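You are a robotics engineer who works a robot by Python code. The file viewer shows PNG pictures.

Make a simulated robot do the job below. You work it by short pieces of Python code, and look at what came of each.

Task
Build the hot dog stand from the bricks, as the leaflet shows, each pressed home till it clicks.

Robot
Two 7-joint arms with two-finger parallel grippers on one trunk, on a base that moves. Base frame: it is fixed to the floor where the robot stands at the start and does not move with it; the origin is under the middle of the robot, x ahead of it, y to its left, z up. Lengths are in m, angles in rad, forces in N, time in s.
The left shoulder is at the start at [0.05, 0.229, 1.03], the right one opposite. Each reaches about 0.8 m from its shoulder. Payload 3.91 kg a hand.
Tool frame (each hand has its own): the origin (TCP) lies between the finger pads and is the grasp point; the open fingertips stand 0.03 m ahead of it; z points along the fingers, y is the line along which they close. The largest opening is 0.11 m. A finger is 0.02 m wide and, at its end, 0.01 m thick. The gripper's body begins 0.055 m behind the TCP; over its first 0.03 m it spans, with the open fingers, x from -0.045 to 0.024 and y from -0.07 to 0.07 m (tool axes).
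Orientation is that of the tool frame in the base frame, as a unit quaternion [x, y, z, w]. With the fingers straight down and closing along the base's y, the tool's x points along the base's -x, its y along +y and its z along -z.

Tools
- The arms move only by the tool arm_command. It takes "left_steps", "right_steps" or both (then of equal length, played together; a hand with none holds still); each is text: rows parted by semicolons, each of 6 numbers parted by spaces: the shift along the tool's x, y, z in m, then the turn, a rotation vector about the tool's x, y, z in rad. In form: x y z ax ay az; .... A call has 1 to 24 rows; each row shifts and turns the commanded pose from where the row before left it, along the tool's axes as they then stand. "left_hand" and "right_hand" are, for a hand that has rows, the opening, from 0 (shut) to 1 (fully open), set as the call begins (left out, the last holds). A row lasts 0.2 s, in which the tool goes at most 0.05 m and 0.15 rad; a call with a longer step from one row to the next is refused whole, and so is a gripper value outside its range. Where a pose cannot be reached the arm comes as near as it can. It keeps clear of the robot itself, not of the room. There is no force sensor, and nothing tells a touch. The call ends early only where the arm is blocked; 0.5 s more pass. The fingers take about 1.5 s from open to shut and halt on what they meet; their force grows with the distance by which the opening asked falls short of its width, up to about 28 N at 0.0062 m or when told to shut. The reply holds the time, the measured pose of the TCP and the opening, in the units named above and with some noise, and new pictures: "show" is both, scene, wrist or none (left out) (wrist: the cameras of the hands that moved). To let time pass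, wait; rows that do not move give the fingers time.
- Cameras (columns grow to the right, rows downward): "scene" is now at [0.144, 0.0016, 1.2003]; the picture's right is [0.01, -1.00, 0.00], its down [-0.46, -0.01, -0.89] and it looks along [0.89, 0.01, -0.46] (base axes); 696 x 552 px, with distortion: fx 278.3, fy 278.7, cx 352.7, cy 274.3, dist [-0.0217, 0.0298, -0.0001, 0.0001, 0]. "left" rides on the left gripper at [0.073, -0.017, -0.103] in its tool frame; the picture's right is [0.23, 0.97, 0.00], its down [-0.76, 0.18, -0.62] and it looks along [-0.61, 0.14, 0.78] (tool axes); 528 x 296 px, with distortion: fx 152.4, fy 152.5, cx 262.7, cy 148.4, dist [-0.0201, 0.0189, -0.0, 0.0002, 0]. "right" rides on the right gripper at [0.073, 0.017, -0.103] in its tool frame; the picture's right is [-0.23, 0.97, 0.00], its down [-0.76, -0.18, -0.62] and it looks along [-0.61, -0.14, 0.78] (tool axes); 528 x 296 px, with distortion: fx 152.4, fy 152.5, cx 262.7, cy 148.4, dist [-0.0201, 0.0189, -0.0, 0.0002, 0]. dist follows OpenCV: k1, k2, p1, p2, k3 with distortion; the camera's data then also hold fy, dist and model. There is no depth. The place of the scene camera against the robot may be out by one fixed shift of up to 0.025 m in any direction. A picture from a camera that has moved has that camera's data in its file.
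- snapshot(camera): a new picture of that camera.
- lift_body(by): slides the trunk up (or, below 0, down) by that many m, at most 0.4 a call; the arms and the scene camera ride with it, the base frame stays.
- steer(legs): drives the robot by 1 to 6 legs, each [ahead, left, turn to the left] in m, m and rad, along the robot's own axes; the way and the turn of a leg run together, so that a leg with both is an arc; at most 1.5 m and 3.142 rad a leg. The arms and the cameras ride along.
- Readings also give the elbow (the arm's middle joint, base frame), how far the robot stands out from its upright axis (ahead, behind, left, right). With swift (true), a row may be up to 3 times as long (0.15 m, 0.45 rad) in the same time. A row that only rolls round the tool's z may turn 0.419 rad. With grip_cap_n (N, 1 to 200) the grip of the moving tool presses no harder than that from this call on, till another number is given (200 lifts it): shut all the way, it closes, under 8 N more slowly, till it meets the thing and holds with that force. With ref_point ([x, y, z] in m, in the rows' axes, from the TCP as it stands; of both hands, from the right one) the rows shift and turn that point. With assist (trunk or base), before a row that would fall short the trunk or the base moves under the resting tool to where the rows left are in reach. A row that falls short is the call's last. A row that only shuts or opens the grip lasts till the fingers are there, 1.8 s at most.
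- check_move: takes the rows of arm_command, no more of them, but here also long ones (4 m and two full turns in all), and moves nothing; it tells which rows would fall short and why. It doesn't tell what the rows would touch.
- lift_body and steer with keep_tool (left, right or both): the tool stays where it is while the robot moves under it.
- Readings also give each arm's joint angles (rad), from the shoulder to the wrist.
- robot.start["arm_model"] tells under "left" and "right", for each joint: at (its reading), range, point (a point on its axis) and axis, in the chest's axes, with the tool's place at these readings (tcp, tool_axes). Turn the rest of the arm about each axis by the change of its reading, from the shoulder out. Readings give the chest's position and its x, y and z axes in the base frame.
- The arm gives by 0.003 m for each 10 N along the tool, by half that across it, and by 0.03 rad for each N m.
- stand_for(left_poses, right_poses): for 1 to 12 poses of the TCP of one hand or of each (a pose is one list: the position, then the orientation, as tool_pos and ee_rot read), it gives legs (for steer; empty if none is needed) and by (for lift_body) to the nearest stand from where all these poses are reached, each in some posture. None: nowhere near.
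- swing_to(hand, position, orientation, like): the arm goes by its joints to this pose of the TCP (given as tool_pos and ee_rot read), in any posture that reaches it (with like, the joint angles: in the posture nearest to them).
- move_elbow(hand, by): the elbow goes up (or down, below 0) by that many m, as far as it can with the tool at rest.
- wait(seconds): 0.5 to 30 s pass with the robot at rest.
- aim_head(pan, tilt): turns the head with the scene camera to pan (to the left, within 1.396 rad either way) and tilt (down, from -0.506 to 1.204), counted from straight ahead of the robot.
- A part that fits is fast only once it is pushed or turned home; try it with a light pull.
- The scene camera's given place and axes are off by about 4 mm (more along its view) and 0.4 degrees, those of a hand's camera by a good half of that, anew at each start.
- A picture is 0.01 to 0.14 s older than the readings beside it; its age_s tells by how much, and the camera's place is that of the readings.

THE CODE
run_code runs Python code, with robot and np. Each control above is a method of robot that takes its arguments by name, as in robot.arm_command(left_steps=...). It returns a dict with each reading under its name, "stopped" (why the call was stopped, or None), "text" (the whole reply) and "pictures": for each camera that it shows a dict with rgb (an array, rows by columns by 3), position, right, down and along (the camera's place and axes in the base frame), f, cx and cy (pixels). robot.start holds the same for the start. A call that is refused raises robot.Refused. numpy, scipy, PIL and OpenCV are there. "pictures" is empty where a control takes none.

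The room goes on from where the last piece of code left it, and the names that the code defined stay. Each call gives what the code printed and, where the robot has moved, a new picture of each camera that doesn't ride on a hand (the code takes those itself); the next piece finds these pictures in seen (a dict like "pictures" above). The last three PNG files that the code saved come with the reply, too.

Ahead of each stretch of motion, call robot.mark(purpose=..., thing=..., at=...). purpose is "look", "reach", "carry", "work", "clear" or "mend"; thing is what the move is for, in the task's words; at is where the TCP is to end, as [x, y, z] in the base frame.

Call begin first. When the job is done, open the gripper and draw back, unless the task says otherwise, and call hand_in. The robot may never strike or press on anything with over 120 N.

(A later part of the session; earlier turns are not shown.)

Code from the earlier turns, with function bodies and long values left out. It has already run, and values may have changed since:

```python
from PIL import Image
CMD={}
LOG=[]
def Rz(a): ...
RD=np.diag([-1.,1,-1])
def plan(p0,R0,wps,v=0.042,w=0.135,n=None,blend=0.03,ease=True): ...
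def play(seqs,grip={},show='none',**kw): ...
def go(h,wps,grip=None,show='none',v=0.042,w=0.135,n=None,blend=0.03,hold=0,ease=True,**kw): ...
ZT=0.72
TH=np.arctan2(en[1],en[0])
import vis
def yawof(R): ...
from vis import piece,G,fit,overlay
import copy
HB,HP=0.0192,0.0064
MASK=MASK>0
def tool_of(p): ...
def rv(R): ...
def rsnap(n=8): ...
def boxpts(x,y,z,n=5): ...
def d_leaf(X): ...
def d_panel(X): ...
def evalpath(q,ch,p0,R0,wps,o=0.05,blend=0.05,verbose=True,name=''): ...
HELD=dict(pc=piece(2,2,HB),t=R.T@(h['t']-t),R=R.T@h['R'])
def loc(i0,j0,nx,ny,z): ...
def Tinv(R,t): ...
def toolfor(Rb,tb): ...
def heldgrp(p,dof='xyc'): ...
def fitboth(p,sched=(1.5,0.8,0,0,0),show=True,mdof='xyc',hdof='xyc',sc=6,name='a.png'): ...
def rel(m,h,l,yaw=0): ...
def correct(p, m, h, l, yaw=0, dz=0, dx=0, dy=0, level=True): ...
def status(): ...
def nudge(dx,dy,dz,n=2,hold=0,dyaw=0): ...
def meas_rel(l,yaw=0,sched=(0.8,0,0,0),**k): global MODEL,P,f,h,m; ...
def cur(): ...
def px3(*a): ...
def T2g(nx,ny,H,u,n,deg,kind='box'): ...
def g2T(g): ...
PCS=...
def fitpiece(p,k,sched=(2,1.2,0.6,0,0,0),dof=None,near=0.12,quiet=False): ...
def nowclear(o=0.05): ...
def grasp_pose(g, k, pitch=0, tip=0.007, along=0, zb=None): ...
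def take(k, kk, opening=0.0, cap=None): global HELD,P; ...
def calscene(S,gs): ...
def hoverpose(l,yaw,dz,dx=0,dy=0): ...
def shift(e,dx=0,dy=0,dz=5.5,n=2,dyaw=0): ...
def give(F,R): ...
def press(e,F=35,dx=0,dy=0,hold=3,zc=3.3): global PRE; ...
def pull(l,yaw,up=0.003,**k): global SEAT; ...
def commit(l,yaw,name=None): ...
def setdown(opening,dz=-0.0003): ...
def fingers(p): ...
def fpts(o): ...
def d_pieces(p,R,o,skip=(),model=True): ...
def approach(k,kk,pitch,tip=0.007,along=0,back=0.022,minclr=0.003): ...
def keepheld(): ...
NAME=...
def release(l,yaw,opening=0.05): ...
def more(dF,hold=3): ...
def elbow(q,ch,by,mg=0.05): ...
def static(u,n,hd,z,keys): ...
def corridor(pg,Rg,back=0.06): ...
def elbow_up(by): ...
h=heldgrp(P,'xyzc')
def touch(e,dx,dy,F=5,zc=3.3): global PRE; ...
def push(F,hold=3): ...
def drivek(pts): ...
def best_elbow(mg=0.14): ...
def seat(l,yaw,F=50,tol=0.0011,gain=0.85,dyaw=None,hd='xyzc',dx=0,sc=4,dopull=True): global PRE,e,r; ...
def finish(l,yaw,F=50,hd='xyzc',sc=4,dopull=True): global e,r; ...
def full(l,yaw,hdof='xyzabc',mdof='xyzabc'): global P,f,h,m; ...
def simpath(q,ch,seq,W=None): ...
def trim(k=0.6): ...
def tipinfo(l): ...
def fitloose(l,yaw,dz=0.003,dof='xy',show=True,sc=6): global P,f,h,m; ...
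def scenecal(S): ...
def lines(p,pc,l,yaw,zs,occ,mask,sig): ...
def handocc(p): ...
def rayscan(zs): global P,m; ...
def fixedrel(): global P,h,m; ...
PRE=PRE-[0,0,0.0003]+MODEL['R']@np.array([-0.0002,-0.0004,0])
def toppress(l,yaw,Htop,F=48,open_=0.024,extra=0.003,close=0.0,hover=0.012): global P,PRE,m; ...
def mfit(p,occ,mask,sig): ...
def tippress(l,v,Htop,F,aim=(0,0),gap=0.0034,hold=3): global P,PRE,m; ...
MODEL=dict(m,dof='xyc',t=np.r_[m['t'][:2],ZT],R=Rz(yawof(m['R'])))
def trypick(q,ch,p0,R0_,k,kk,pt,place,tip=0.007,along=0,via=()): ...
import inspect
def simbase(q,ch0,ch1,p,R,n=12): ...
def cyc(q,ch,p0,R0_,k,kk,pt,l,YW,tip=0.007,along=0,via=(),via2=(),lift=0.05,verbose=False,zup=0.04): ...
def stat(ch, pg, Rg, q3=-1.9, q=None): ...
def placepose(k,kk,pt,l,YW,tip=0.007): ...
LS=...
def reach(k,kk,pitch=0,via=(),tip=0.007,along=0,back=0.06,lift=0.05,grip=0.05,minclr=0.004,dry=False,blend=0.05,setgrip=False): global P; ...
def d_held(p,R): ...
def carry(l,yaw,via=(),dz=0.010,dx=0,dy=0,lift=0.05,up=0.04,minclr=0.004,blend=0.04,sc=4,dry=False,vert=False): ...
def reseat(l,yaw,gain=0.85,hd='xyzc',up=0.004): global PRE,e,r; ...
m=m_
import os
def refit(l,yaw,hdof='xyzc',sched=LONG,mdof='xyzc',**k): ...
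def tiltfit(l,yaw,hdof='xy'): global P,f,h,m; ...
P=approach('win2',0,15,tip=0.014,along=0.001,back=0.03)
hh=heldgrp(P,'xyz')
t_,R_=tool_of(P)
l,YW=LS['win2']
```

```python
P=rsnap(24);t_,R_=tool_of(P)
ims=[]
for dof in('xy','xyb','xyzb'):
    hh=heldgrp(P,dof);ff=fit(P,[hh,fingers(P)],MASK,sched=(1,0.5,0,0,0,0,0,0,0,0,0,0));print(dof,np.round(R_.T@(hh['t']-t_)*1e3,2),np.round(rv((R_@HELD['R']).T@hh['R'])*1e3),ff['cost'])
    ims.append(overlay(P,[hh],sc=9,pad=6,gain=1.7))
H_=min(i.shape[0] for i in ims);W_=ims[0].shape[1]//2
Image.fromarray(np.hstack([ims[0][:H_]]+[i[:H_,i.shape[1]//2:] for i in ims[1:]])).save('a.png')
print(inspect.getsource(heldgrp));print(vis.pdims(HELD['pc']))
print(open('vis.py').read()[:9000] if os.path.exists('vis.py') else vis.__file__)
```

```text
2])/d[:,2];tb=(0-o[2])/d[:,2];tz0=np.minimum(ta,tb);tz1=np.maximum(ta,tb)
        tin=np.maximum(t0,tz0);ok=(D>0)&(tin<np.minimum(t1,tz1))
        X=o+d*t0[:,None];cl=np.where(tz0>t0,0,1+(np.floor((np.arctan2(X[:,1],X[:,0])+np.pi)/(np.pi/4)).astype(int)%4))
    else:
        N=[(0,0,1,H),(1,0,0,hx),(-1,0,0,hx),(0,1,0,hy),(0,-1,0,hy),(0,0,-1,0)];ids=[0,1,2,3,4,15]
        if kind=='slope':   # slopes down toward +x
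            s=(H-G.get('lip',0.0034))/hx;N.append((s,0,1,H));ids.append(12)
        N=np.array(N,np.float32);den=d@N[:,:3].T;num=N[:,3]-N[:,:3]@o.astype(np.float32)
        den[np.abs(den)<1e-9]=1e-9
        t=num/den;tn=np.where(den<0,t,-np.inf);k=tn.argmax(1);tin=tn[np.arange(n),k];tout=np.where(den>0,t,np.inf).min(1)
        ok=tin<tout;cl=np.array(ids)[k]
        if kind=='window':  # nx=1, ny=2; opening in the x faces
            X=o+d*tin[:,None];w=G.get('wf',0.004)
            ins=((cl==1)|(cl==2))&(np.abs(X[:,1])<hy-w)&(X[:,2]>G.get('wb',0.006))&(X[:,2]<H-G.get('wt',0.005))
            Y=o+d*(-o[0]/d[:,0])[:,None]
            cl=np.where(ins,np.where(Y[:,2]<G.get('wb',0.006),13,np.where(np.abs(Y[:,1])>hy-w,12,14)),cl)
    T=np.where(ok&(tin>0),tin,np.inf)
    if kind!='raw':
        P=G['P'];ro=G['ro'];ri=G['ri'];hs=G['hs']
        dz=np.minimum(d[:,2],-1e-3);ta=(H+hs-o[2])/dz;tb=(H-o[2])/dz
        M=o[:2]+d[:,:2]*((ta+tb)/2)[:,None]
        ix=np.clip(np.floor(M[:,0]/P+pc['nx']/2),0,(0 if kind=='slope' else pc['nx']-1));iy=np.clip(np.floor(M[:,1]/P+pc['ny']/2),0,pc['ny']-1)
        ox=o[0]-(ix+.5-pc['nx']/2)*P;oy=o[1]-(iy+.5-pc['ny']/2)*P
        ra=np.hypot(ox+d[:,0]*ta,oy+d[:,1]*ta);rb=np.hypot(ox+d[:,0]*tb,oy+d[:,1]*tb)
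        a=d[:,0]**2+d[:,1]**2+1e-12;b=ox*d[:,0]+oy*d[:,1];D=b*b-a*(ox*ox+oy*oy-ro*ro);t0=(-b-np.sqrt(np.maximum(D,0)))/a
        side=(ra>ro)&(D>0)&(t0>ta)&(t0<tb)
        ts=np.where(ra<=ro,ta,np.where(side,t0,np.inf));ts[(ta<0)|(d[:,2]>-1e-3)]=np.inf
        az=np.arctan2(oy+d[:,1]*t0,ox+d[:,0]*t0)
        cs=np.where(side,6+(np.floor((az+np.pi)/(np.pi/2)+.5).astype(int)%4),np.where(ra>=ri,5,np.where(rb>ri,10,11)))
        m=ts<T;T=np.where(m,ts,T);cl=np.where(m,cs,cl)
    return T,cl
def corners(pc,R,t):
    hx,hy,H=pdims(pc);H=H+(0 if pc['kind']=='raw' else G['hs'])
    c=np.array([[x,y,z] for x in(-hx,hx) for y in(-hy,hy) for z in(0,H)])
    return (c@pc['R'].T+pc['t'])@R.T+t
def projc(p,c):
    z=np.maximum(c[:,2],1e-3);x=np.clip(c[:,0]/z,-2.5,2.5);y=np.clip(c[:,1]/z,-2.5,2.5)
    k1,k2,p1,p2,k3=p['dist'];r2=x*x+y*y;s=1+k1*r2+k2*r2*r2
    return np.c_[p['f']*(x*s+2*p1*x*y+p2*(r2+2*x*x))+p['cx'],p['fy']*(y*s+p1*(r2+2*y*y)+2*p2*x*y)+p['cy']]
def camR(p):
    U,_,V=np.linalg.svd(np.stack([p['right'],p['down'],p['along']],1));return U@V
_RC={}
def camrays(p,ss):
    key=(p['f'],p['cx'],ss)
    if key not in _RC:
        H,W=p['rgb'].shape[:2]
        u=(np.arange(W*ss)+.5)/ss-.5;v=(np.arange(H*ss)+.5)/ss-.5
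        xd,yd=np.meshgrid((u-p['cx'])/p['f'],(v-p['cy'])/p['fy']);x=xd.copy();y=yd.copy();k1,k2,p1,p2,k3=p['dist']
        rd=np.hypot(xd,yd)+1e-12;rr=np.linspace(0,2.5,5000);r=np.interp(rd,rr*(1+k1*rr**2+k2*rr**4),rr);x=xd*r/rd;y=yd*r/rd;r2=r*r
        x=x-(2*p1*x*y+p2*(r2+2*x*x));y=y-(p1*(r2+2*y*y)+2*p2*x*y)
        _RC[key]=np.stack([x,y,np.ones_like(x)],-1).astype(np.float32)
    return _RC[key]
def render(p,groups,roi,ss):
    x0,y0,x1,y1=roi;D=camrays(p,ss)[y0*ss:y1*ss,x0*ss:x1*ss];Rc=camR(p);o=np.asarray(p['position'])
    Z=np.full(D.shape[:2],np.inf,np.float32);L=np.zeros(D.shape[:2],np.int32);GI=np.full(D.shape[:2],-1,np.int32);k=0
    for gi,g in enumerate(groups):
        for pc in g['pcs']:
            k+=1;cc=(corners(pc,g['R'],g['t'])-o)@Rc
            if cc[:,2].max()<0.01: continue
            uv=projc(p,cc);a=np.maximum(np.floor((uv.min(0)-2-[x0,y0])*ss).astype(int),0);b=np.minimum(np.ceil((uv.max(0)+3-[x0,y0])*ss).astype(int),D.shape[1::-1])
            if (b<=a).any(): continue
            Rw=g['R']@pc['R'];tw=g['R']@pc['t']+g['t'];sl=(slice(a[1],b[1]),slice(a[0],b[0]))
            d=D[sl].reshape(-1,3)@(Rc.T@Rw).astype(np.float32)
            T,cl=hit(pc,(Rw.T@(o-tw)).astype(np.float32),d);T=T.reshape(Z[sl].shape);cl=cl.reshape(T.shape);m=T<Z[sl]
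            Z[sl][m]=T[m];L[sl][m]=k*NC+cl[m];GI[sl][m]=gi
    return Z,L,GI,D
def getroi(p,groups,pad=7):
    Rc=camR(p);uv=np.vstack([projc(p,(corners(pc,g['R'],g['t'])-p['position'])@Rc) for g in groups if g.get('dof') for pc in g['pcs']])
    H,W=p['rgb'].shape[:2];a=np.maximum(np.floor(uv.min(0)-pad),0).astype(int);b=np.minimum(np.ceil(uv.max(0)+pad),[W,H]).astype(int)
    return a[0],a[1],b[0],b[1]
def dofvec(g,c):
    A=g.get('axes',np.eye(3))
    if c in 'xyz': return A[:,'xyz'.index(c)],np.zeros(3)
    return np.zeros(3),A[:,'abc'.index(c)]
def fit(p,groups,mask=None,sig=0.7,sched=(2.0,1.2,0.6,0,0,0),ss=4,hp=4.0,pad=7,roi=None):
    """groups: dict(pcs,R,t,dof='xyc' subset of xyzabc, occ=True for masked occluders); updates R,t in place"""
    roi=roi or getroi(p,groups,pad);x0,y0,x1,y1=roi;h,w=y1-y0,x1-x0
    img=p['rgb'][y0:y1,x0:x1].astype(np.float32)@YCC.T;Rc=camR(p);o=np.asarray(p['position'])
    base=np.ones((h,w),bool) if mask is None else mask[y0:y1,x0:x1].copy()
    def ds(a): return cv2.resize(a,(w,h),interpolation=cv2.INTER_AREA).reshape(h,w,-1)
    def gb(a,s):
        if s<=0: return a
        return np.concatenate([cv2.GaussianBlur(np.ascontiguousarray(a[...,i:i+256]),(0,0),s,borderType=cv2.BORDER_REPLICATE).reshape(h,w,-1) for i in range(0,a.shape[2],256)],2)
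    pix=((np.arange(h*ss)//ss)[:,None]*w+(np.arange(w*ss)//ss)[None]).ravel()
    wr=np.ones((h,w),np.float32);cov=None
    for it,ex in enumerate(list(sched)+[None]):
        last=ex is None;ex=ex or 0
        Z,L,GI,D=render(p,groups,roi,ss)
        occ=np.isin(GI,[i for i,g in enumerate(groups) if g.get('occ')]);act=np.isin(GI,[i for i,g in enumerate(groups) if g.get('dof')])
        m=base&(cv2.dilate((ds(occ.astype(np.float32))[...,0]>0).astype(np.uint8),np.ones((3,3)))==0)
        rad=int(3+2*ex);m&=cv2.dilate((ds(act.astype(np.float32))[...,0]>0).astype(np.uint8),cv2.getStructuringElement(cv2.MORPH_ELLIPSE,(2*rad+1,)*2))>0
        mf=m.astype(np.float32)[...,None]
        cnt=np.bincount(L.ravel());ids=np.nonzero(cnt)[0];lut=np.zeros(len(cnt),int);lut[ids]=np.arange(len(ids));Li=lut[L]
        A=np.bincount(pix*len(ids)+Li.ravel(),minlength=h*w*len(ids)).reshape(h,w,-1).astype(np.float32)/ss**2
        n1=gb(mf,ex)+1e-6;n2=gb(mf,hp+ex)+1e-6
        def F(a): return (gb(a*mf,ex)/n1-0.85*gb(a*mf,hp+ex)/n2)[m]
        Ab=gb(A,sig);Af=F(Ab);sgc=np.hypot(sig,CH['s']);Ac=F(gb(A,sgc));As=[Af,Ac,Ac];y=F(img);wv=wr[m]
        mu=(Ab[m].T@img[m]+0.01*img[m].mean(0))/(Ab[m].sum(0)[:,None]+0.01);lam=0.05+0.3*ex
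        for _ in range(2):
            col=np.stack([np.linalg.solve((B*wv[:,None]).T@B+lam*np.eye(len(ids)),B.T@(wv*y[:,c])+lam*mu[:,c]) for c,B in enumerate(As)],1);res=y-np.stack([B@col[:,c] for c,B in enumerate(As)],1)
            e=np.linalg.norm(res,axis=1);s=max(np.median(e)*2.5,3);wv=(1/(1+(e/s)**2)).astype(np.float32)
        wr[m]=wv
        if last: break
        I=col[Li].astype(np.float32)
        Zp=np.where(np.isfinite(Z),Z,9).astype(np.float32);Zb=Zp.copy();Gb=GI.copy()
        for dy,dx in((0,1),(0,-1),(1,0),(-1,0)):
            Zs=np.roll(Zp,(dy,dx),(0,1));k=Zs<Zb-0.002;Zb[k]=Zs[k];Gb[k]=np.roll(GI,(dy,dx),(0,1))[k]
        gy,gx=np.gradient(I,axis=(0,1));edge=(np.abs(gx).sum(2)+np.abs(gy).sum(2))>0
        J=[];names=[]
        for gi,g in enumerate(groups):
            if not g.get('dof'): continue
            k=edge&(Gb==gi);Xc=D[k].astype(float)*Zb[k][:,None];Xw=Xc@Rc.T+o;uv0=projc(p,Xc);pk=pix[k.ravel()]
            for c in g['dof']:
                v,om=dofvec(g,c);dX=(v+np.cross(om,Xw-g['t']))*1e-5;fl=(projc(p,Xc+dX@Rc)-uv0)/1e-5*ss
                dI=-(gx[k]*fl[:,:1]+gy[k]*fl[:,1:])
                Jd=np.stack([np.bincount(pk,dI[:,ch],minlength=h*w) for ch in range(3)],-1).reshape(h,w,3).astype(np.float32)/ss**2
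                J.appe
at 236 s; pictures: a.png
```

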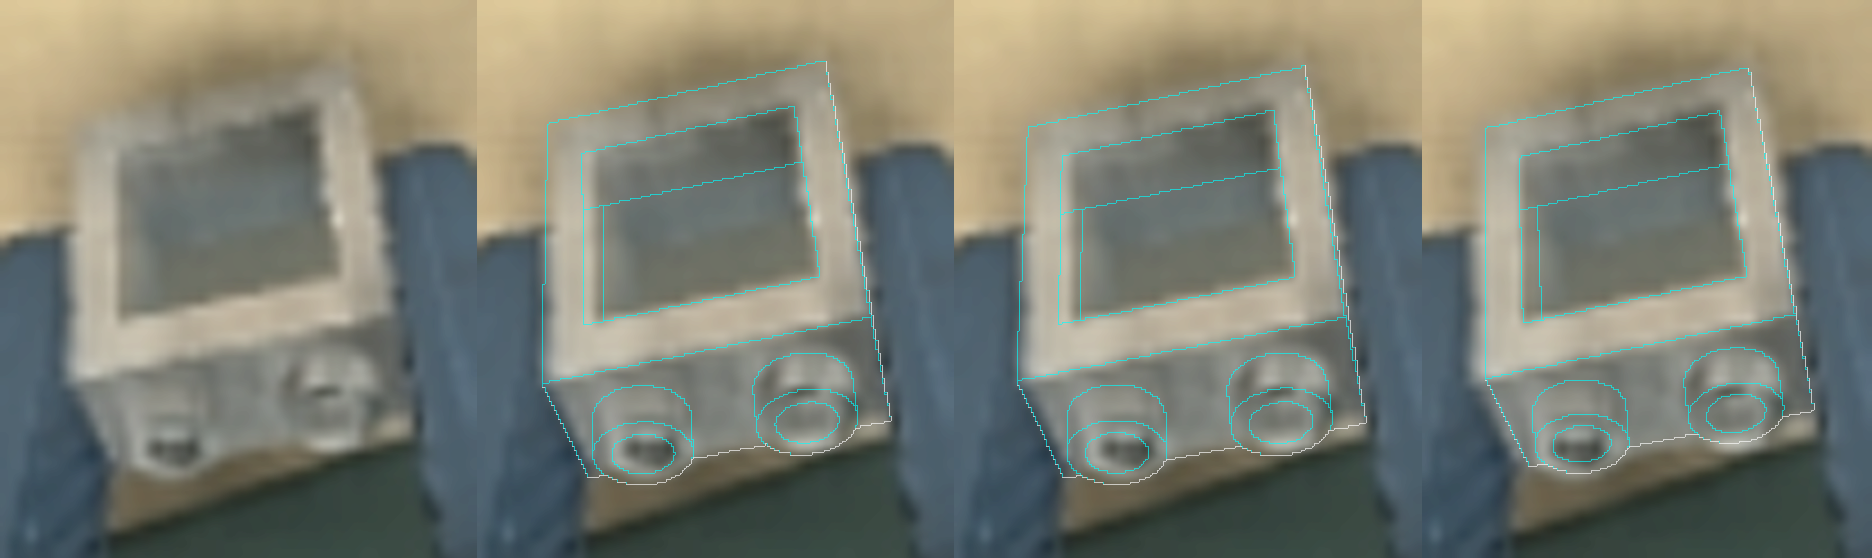

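```python
res=[]
for wf in(0.004,0.0048,0.0055):
  for wb in(0.005,0.0064,0.008):
    for wt in(0.005,0.006):
        vis.G.update(wf=wf,wb=wb,wt=wt)
        hh=heldgrp(P,'xy');ff=fit(P,[hh,fingers(P)],MASK,sched=(0.5,0,0,0,0));res.append((ff['cost'],wf,wb,wt,np.round(R_.T@(hh['t']-t_)*1e3,2)))
res.sort(key=lambda x:x[0])
for x in res[:5]: print(x)
vis.G.update(wf=res[0][1],wb=res[0][2],wt=res[0][3])
for dof in('xy','xyz','xyb','xyc'):
    hh=heldgrp(P,dof);ff=fit(P,[hh,fingers(P)],MASK,sched=(1,0.5,0,0,0,0,0,0,0,0,0,0));print(dof,np.round(R_.T@(hh['t']-t_)*1e3,2),np.round(rv((R_@HELD['R']).T@hh['R'])*1e3),ff['cost'])
```

```text
(0.7843478598118485, 0.0048, 0.0064, 0.006, array([ 9.05,  0.28, 44.69]))
(0.7865345426056801, 0.0048, 0.008, 0.006, array([ 9.19,  0.31, 44.65]))
(0.7972457693093655, 0.0048, 0.005, 0.006, array([ 8.93,  0.26, 44.72]))
(0.8195575049207228, 0.0055, 0.0064, 0.006, array([ 9.09,  0.58, 44.68]))
(0.8228992367613818, 0.0048, 0.008, 0.005, array([ 9.56,  0.4 , 44.55]))
xy [ 9.06  0.28 44.69] [0. 0. 0.] 0.7843822345387607
xyz [ 7.87 -0.01 46.82] [0. 0. 0.] 0.7644885718400319
xyb [ 8.35  0.39 44.87] [  9. -20.  -0.] 0.7638346216927258
xyc [ 9.04  0.47 44.69] [ 0. -0. 27.] 0.7745784409522312
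at 236 s; pictures: none, as the robot has not moved
```

```python
HELD['t']=np.array([0.00906,0.0002,0.0447])
def carry(l,yaw,via=(),dz=0.010,dx=0,dy=0,lift=0.05,up=0.04,minclr=0.004,blend=0.04,sc=4,dry=False,vert=False,hd='xyzc'):
    ph,Rh=hoverpose(l,yaw,dz,dx,dy);p0,R0_=CMD['right']
    w=([(p0+[0,0,lift] if vert else p0-R0_[:,2]*lift,R0_)] if lift else [])+list(via)+[(ph+[0,0,up],Rh),(ph,Rh)]
    _,inf=evalpath(*cur(),w,blend=blend,name='carry');print('h',np.degrees(yawof(Rh@RD)-TH),'room at seat',d_pieces(*hoverpose(l,yaw,0),0.032))
    dd={};df={}
    for s in plan(p0,R0_,w,v=0.008,w=0.04,blend=blend):
        if np.linalg.norm((s[0]-ph)[:2])>0.006:
            for n,v in d_held(*s).items(): dd[n]=min(dd.get(n,99),v)
            for n,v in d_pieces(*s,0.032).items(): df[n]=min(df.get(n,99),v)
    hx,hy,H=vis.pdims(HELD['pc']);X=boxpts((-hx,hx),(-hy,hy),(0,H))@HELD['R'].T+HELD['t']
    print('load room on the way',dd,'fingers',df,'leaflet %.0f panel %.0f'%tuple(1e3*min(d(X@s[1].T+s[0]).min() for s in inf['seq']) for d in(d_leaf,d_panel)))
    if dry: return
    assert inf['C'].min()>minclr and inf['e']<0.001 and min(list(dd.values())+list(df.values())+[99])>5
    robot.mark(purpose='carry',thing=NAME[HELD['name']],at=hoverpose(l,yaw,0)[0].tolist())
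    go('right',w,blend=blend);status()
    e,r=refit(l,yaw,hdof=hd,show=True,sc=sc);return e,r
e,r=carry(l,YW,lift=0.09,up=0.05,blend=0.035,hd='xy',sc=5)
```

```text
carry err 0 0 clr(armL,armP,handL,handP) [124.  60. 260.  32.] lim j4 0.57 q [ 1.16  0.96 -1.79  1.62 -1.77  1.29  0.36] dq 0.15
h -98.61639860402079 room at seat {'M:redB': 16.2, 'M:yp2': 10.0, 'M:rround': 12.0, 'M:whiteA': 18.3}
load room on the way {'M:whiteA': 15.4} fingers {} leaflet 295 panel 54
right at [0.8161 0.3856 0.8074] err mm [ 0.8  1.  -0.1] rot mrad [ 2. -7.  1.] open 0.0309 t 239.4
t 239.4 err [ 0.8  1.  -0.1] [ 2. -7.  1.] q [1.173, 0.953, -1.806, 1.618, -1.77, 1.279, 0.361] chest [0.3202, 0.3223, 1.2286]
model [0.8306 0.3324 0.7195] yaw -1.9328 | held in tool [ 9.19  0.3  44.67] | cost 0.84 step 0.01
   off target mm [-2.01  0.42 10.36] rot mrad [6.3 4.4 2.1]
at 239 s; pictures: scene, a.png
```

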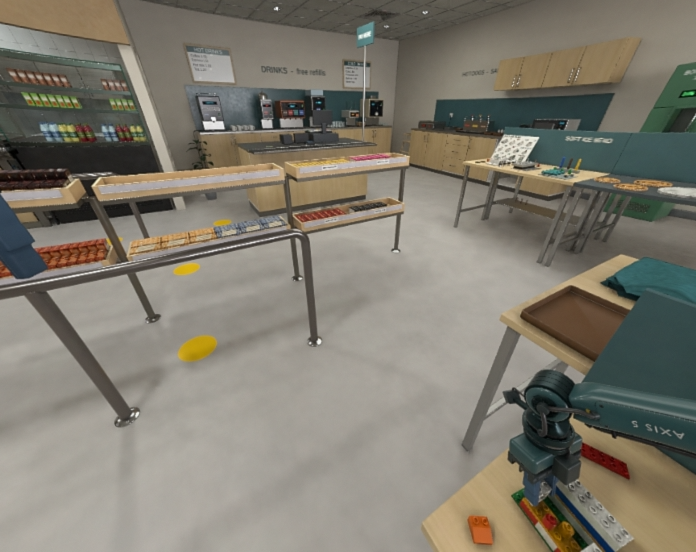

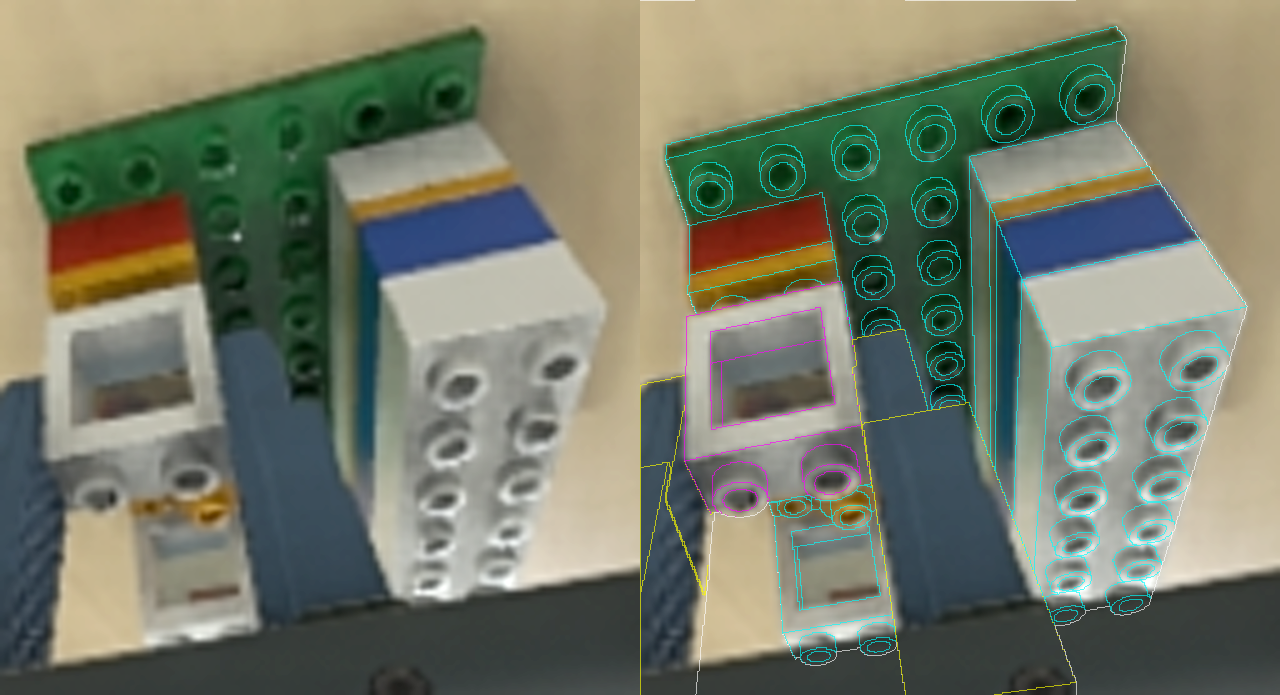

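```python
hh=heldgrp(P,'xyz');fit(P,[dict(m,dof=''),hh,fingers(P)],MASK,sched=(1,0.5,0,0,0,0,0));t_,R_=tool_of(P);print('free depth',R_.T@(hh['t']-t_)*1e3)
ok=seat(l,YW,40,dopull=False,sc=5,hd='xy');print(ok);status()
```

```text
free depth [ 8.6528  0.1888 45.783 ]
right at [0.8142 0.383  0.8026] err mm [-0.1  0.1  3.6] rot mrad [ 2. -5.  1.] open 0.0309 t 240.3
model [0.8302 0.3319 0.7192] yaw -1.9321 | held in tool [ 9.2   0.3  44.66] | cost 0.84 step 0.01
   off target mm [ 0.44 -0.4   5.89] rot mrad [3.6 3.9 1. ]
right at [0.8142 0.3833 0.802 ] err mm [ 0.3  1.6 13.1] rot mrad [-2. -3. -4.] open 0.031 t 241.6
model [0.8301 0.3319 0.7202] yaw -1.9329 | held in tool [ 7.76  0.1  45.05] | cost 0.84 step 0.02
   off target mm [ 1.82 -0.6   4.25] rot mrad [ 3.5 -0.5 -2.6]
NOT DOWN
False
t 241.6 err [ 0.3  1.6 13.1] [-2. -3. -4.] q [1.155, 0.944, -1.805, 1.599, -1.772, 1.269, 0.358] chest [0.3189, 0.3212, 1.2292]
at 242 s; pictures: scene, a.png
```

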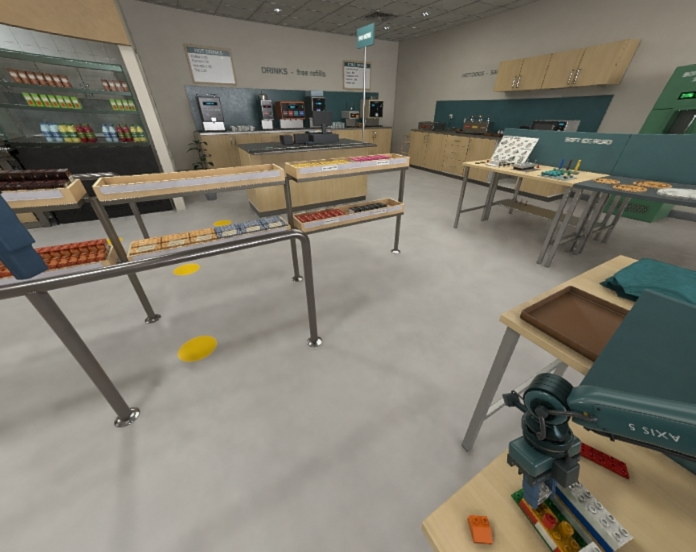

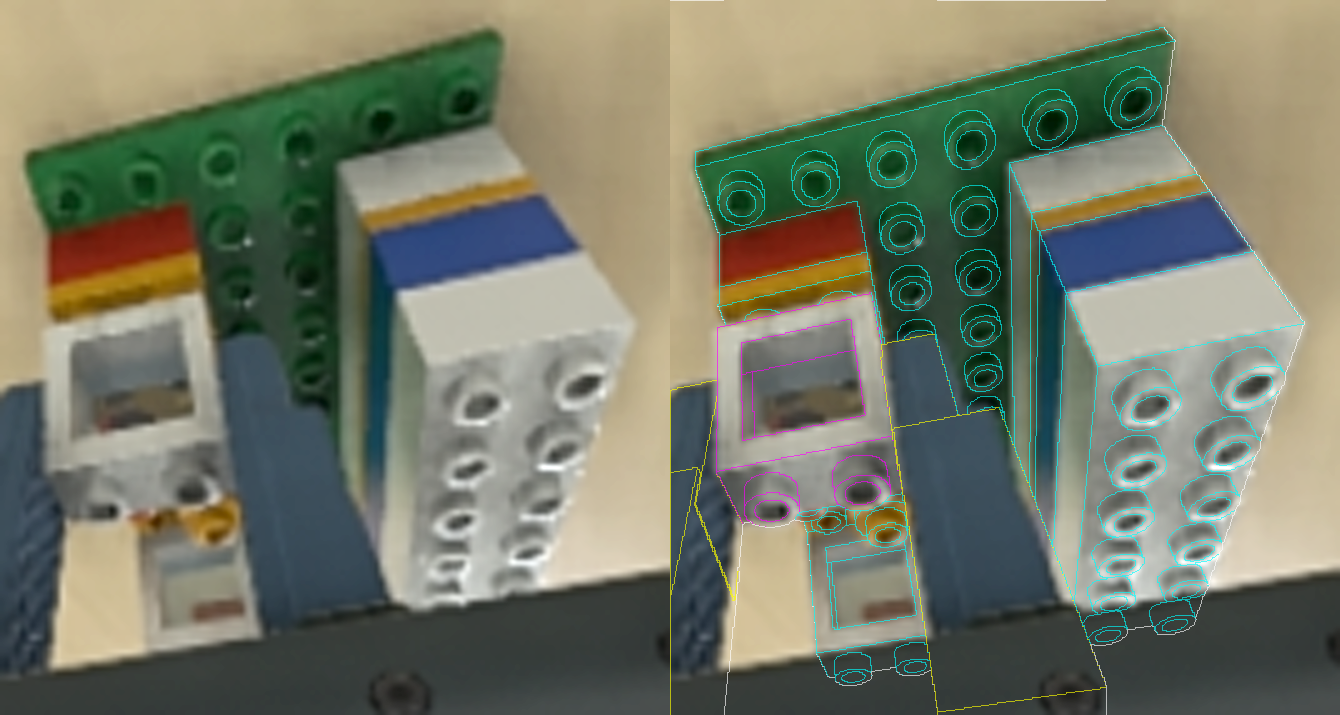

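```python
HELD['t']=np.array([0.00790,0.0001,0.0448])
def reseat(l,yaw,dx,dy,hd='xyzc',up=0.003):
    global e,r,PRE
    c,C=CMD['right'];d=MODEL['R']@np.array([dx,dy,0])*1e-3;a=PRE+[0,0,up];PRE=PRE+d
    play({'right':([((c+a)/2,C)] if np.linalg.norm(c-a)>0.008 else [])+[(a,C),(a+d,C),(PRE+[0,0,0.001],C),(PRE+give(5,C),C)]})
    e,r=refit(l,yaw,hdof=hd,show=True,sc=5)
robot.mark(purpose='mend',thing=NAME[HELD['name']],at=hoverpose(l,YW,0)[0].tolist())
reseat(l,YW,-1.5,0.4,hd='xy');status()
```

```text
right at [0.8151 0.3846 0.7999] err mm [-0.1  0.4  0.9] rot mrad [ 2. -7.  1.] open 0.031 t 242.9
model [0.8301 0.3321 0.7191] yaw -1.9289 | held in tool [ 7.75  0.02 44.84] | cost 0.86 step 0.01
   off target mm [0.13 0.04 3.46] rot mrad [ 6.3  4.4 -1.8]
t 242.9 err [-0.1  0.4  0.9] [ 2. -7.  1.] q [1.18, 0.942, -1.84, 1.606, -1.766, 1.251, 0.365] chest [0.3203, 0.323, 1.2289]
at 243 s; pictures: scene, a.png
```

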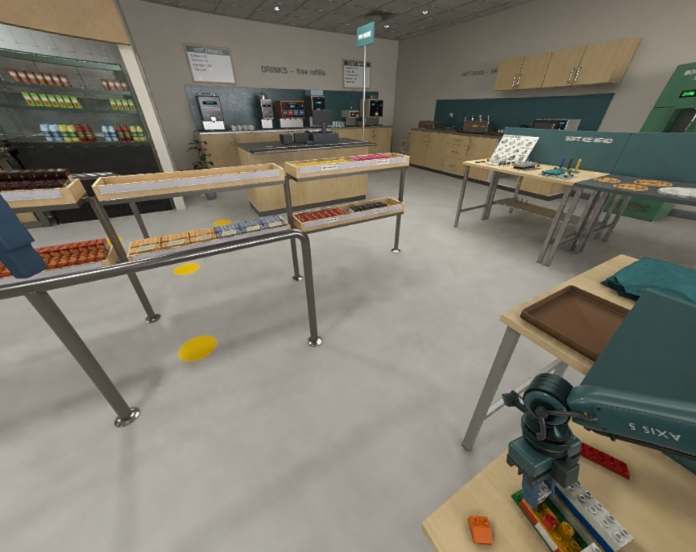

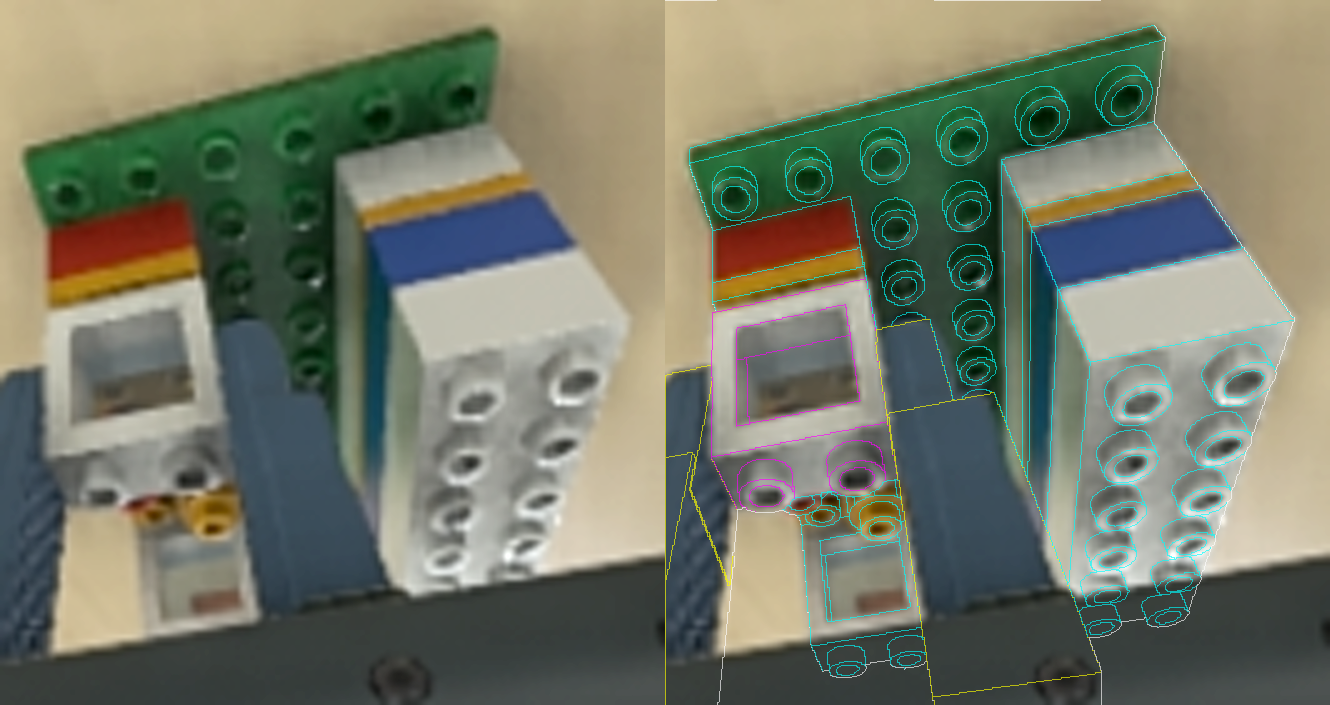

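```python
finish(l,YW,40,hd='xy',dopull=False,sc=5)
gap=e[2]+e[0]/0.94;print('gap along ray',gap*1e3)
if abs(gap)<0.001:
    M0=copy.deepcopy(MODEL)
    e,r=pull(l,YW,0.0035,hdof='xy',show=True,sc=4);tiltfit(l,YW);MODEL=M0
```

```text
right at [0.8157 0.3854 0.7967] err mm [0.9 2.5 7.8] rot mrad [-4. -2.  1.] open 0.031 t 244.2
model [0.8305 0.3327 0.7191] yaw -1.9292 | held in tool [ 7.78  0.03 44.83] | cost 0.78 step 0.0
   off target mm [0.1  0.05 0.27] rot mrad [ 3.4 -3.2 -1.9]
gap along ray 0.38219965382426957
right at [0.8144 0.3852 0.8004] err mm [-0.9  0.8  0.2] rot mrad [ 3. -5.  3.] open 0.031 t 245.1
model [0.8291 0.3335 0.7232] yaw -1.9346 | held in tool [ 7.74  0.03 44.84] | cost 0.89 step 0.01
   off target mm [ 0.89  0.29 -0.12] rot mrad [3.3 4.1 5.2]
   off target mm [0.31 0.07 0.28] rot mrad [  4.7 -18.8  -0.5]
cost 0.83 model [0.8296 0.3337 0.7218] tilt [-1.3 22.9  0. ] gap along ray 0.79 seat lifted 2.8
at 245 s; pictures: scene, a.png
```

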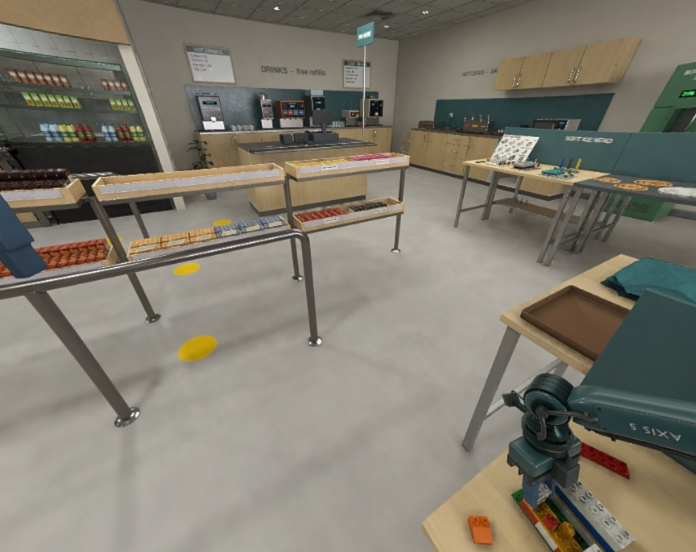

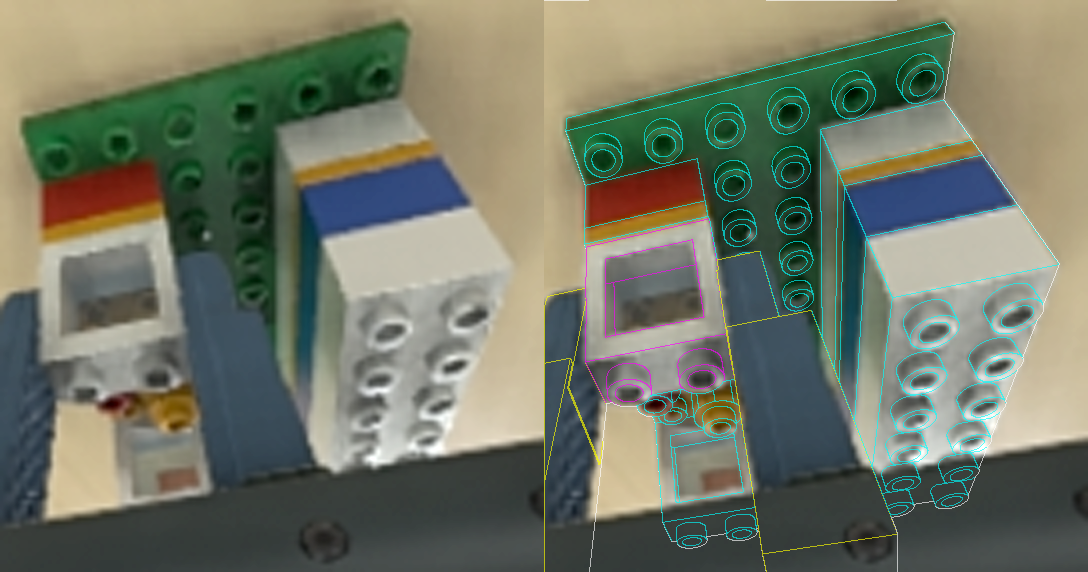

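```python
release(l,YW,0.048)
reach('rp1',0,0,tip=0.0003,lift=0.07,back=0.06,dry=True)
```

```text
right at [0.8141 0.3858 0.7968] err mm [-1.2  1.4  0.4] rot mrad [ 3. -5.  3.] open 0.031 t 245.6
right at [0.8163 0.3853 0.7967] err mm [1.  0.9 0.3] rot mrad [ 3. -5.  3.] open 0.048 t 246.4
to rp1 err 0 0 clr(armL,armP,handL,handP) [122.  82. 266.  73.] lim j6 0.64 q [ 1.14  1.03 -1.71  0.96 -1.45  1.03 -1.07] dq 0.15
down err 0 0 clr(armL,armP,handL,handP) [115.  82. 266.  73.] lim j4 0.66 q [ 1.01  0.87 -1.69  0.7  -1.36  0.94 -1.2 ] dq 0.07
h -63.652089888719765 {'rp1': 9.3}
room on the way {'M:whiteA': 12.5, 'M:win2': 12.1}
at 246 s; pictures: scene
```

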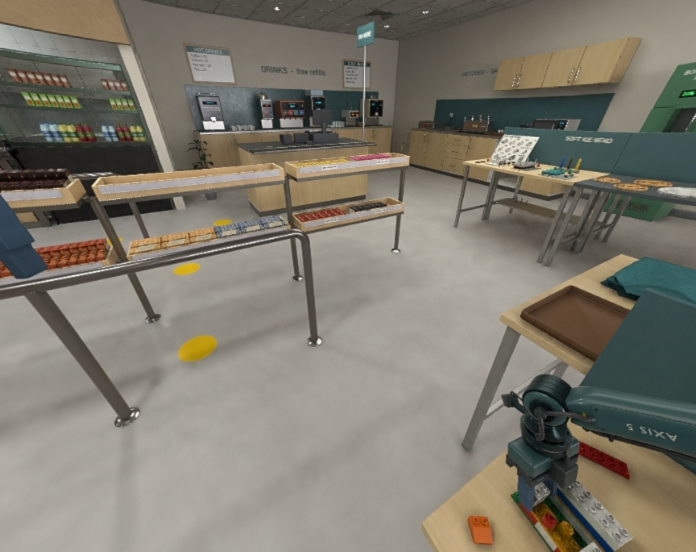

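```python
reach('rp1',0,0,tip=0.0003,lift=0.075,back=0.06,blend=0.04)
```

```text
to rp1 err 0 0 clr(armL,armP,handL,handP) [122.  82. 266.  73.] lim j6 0.63 q [ 1.14  1.03 -1.71  0.96 -1.45  1.03 -1.07] dq 0.15
down err 0 0 clr(armL,armP,handL,handP) [115.  82. 266.  73.] lim j4 0.66 q [ 1.01  0.87 -1.69  0.7  -1.36  0.94 -1.2 ] dq 0.07
h -63.652089888719765 {'rp1': 9.3}
room on the way {'M:whiteA': 14.9, 'M:win2': 11.9}
right at [1.0218 0.3172 0.8104] err mm [-0.9  1.2  0.1] rot mrad [3. 0. 5.] open 0.048 t 248.5
t 248.5 err [-0.9  1.2  0.1] [3. 0. 5.] q [1.117, 1.028, -1.662, 0.96, -1.478, 1.044, -1.068] chest [0.3204, 0.3237, 1.23]
clear now (armL,armP,handL,handP) [119.  82. 267.  74.]
rp1 [0.099  0.4085] 27.3 z 0.7200 cost 0.61 step 0.09
at 248 s; pictures: scene, a.png
```

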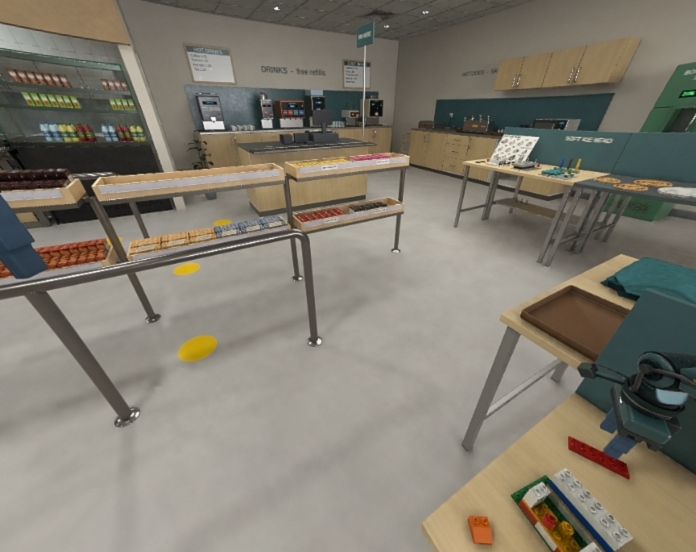

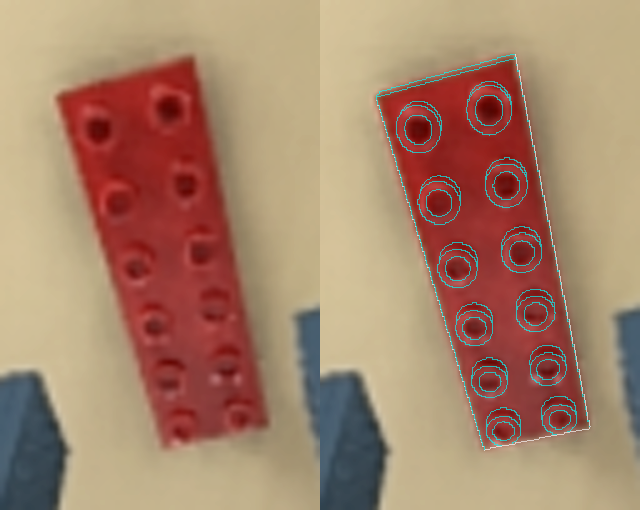

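```python
P=approach('rp1',0,0,tip=0.0003);status()
fitpiece(P,'rp1',dof='xyzc',sched=(0.6,0,0,0,0,0));t_,R_=tool_of(P);print('free depth',R_.T@(PCS['rp1']['t']-t_)*1e3);PCS['rp1']['t'][2]=ZT
```

```text
err 0 0 clr(armL,armP,handL,handP) [112.  82. 266.  73.] lim j4 0.67 q [ 0.99  0.88 -1.64  0.7  -1.4   0.95 -1.21] dq 0.07
finger room {'rp1': 8.3}
right at [1.0221 0.3177 0.7497] err mm [-0.   1.  -0.6] rot mrad [3. 0. 6.] open 0.048 t 249.8
rp1 [0.098  0.4093] 27.3 z 0.7200 cost 0.79 step 0.19
in tool [-0.6  0.9 29.7]
t 249.8 err [-0.   1.  -0.6] [3. 0. 6.] q [0.988, 0.876, -1.63, 0.705, -1.407, 0.958, -1.213] chest [0.3204, 0.3237, 1.23]
rp1 [0.0984 0.4094] 27.3 z 0.7192 cost 0.78 step 0.02
free depth [-0.9894  0.7844 30.5305]
at 250 s; pictures: scene
```

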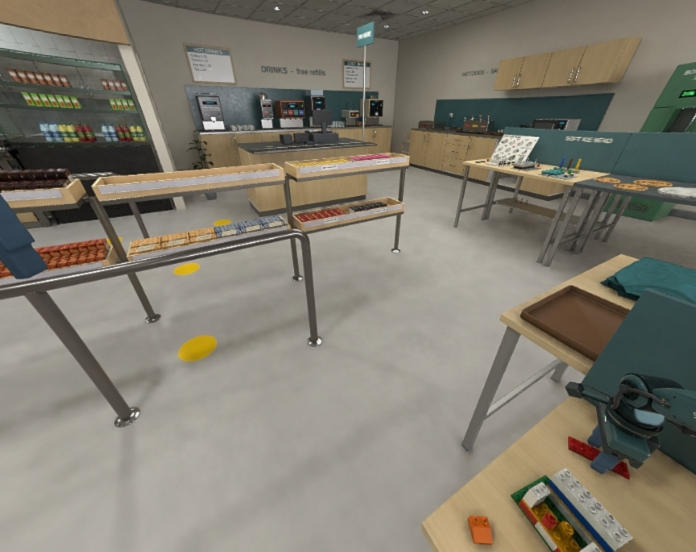

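```python
take('rp1',0)
LS['rp1']=(loc(1,4,6,2,2*HP+3*HB),0);LS['rp2']=(loc(1,0,6,2,2*HP+3*HB),0)
l,YW=LS['rp1'];e,r=carry(l,YW,lift=0.085,up=0.025,blend=0.04)
```

```text
right at [1.0221 0.3176 0.7498] err mm [-0.   0.9 -0.5] rot mrad [3. 0. 6.] open 0.0309 t 250.6
rp1 [0.0983 0.4088] 27.6 z 0.7200 cost 0.76 step 0.01
yaw vs hand mrad 0.4
in tool [-0.47  0.29 29.8 ]
carry err 0 0 clr(armL,armP,handL,handP) [112.  82. 222.  74.] lim j4 0.70 q [ 1.13  1.31 -1.75  1.79 -1.85  1.01  0.2 ] dq 0.13
h -98.45736161119227 room at seat {'M:blue': 14.8, 'M:whiteA': 0.1}
load room on the way {} fingers {} leaflet 222 panel 101
right at [0.8588 0.3212 0.8297] err mm [-1.5 -0.7 -0.5] rot mrad [5. 1. 3.] open 0.0309 t 253.0
t 253.0 err [-1.5 -0.7 -0.5] [5. 1. 3.] q [1.155, 1.309, -1.777, 1.799, -1.847, 1.004, 0.202] chest [0.3206, 0.3216, 1.2272]
model [0.8289 0.3329 0.7195] yaw -1.9229 | held in tool [-0.8   0.13 30.68] | cost 0.89 step 0.01
   off target mm [1.26 0.18 9.07] rot mrad [-3.   3.9  0. ]
at 253 s; pictures: scene, a.png
```

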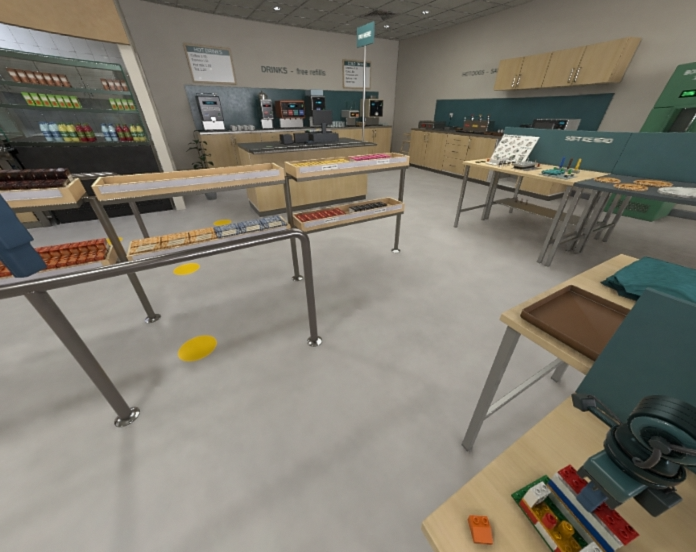

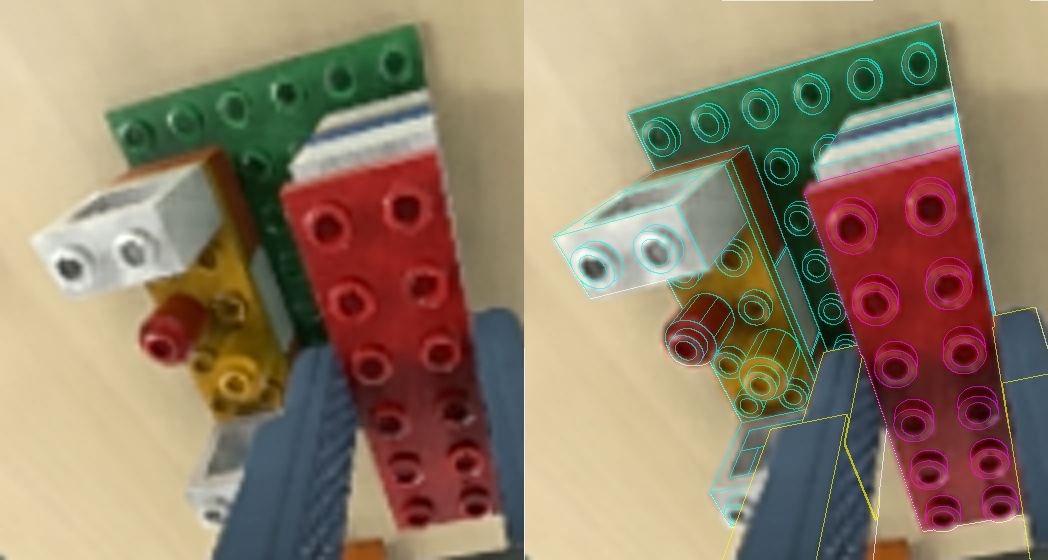

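```python
def seat(l,yaw,F=50,tol=0.0011,gain=0.8,dyaw=None,hd='xyzc',dx=0,sc=4,dopull=True,maxgap=0.0042):
    global e,r,PRE
    keepheld();L=max(HELD['pc']['nx'],HELD['pc']['ny'])
    if dyaw is None: dyaw=-r[2]*0.8 if (L>2 and abs(r[2])>0.008) else 0
    c,C=CMD['right'];piv=h['t']-tool_of(P)[0];d=MODEL['R'].T@(piv-Rz(dyaw)@piv)*1e3
    a=c+MODEL['R']@np.array([dx-gain*e[0]*1e3+d[0],-gain*e[1]*1e3+d[1],0])*1e-3;C=Rz(dyaw)@C
    PRE=a-[0,0,e[2]-0.0033]
    play({'right':[(a-[0,0,max(0,e[2]-0.007)*0.8],C),(PRE+[0,0,0.002],C),(PRE+give(5,C),C)]})
    e,r=refit(l,yaw,hdof=hd,show=True,sc=sc)
    if max(abs(e[0]),abs(e[1]))>tol or (L>2 and abs(r[2])>0.02) or e[2]>maxgap: print('NOT ALIGNED');return False
    return finish(l,yaw,F,hd,sc,dopull)
ok=seat(l,YW,52);print(ok);status()
```

```text
right at [0.8606 0.3231 0.8242] err mm [0.1 0.2 1.3] rot mrad [ 1. -1.  1.] open 0.0309 t 253.8
model [0.8306 0.3331 0.7191] yaw -1.9215 | held in tool [-0.75  0.14 30.61] | cost 0.89 step 0.0
   off target mm [-0.32 -0.21  4.08] rot mrad [ 0.3  1.6 -2.4]
right at [0.8598 0.3236 0.8213] err mm [-0.7  0.7 12.5] rot mrad [ 3. -7.  3.] open 0.0309 t 255.1
model [0.8294 0.3332 0.7201] yaw -1.9177 | held in tool [ 0.03  0.42 26.64] | cost 0.89 step 0.02
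   off target mm [-1.57  0.4   4.14] rot mrad [ 5.4  5.4 -9.3]
NOT DOWN
False
t 255.1 err [-0.7  0.7 12.5] [ 3. -7.  3.] q [1.134, 1.283, -1.777, 1.766, -1.855, 0.986, 0.206] chest [0.319, 0.3221, 1.2278]
at 255 s; pictures: scene, a.png
```

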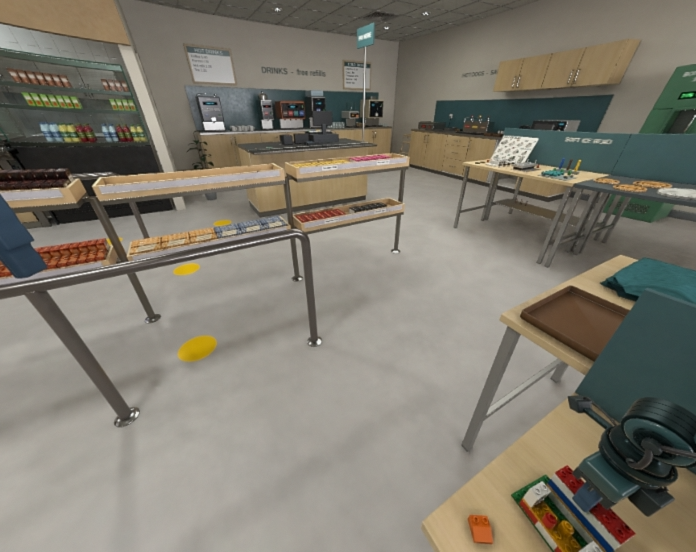

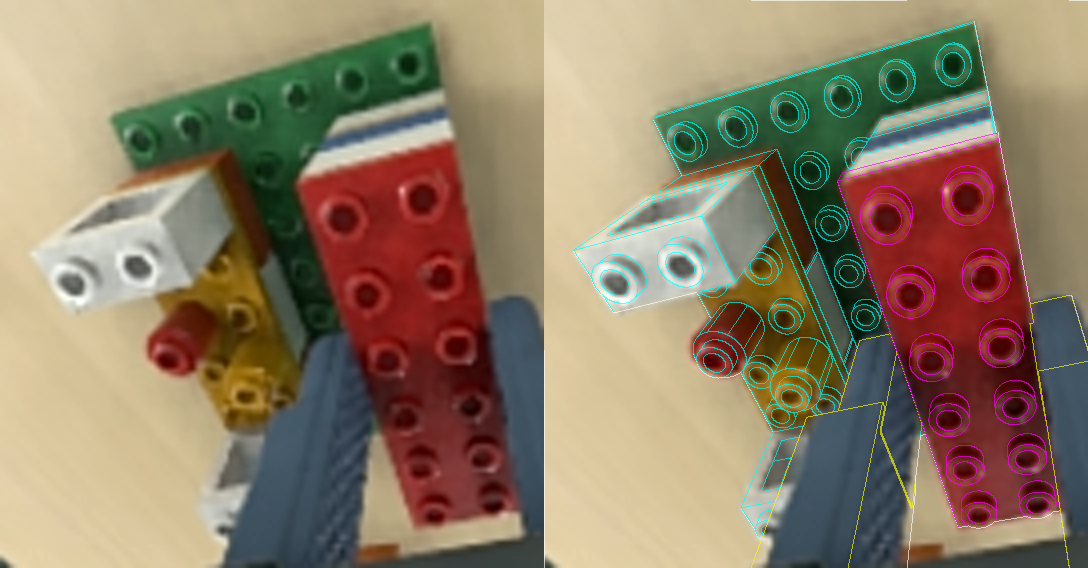

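```python
P=rsnap(24)
def fit2(P,mdof,hdof,l,yaw,show=None):
    mm=copy.deepcopy(m);mm['dof']=mdof;hh=dict(copy.deepcopy(h),dof=hdof)
    ff=fit(P,[mm,hh,fingers(P)],MASK,sched=(1,0.5,0,0,0,0,0,0,0,0));print(mdof,hdof,'cost %.3f'%ff['cost'],'tilt',np.round(rv(Rz(-yawof(mm['R']))@mm['R'])*1e3,1),end='');rel(mm,hh,l,yaw)
    if show: Image.fromarray(overlay(P,[mm,hh],sc=7,pad=4,gain=1.1)).save(show)
    return mm,hh
fit2(P,'xyzc','xyzc',l,YW);fit2(P,'xyzabc','xyzc',l,YW);mm,hh=fit2(P,'xyzabc','xyzabc',l,YW,'a.png')
Pk=P
# the picture at the touch, before the press
cands=[p for p in LOG[-8:] if p['cam']=='right'];print([(p['id'],p['st']['time']) for p in cands])
```

```text
xyzc xyzc cost 0.886 tilt [0. 0. 0.]   off target mm [-1.57  0.4   4.13] rot mrad [ 5.4  5.4 -9.3]
xyzabc xyzc cost 0.872 tilt [-3.7  7.9  0. ]   off target mm [-1.92  0.36  4.56] rot mrad [ 9.1 -2.5 -6.8]
xyzabc xyzabc cost 0.862 tilt [-3.7  7.8  0. ]   off target mm [-1.2   0.17  3.5 ] rot mrad [  3.9 -25.   -5.1]
[(163, 245.1), (164, 248.5), (165, 249.8), (166, 250.6), (167, 253.0), (168, 253.8), (169, 255.1), (170, 255.1)]
at 255 s; pictures: a.png
```

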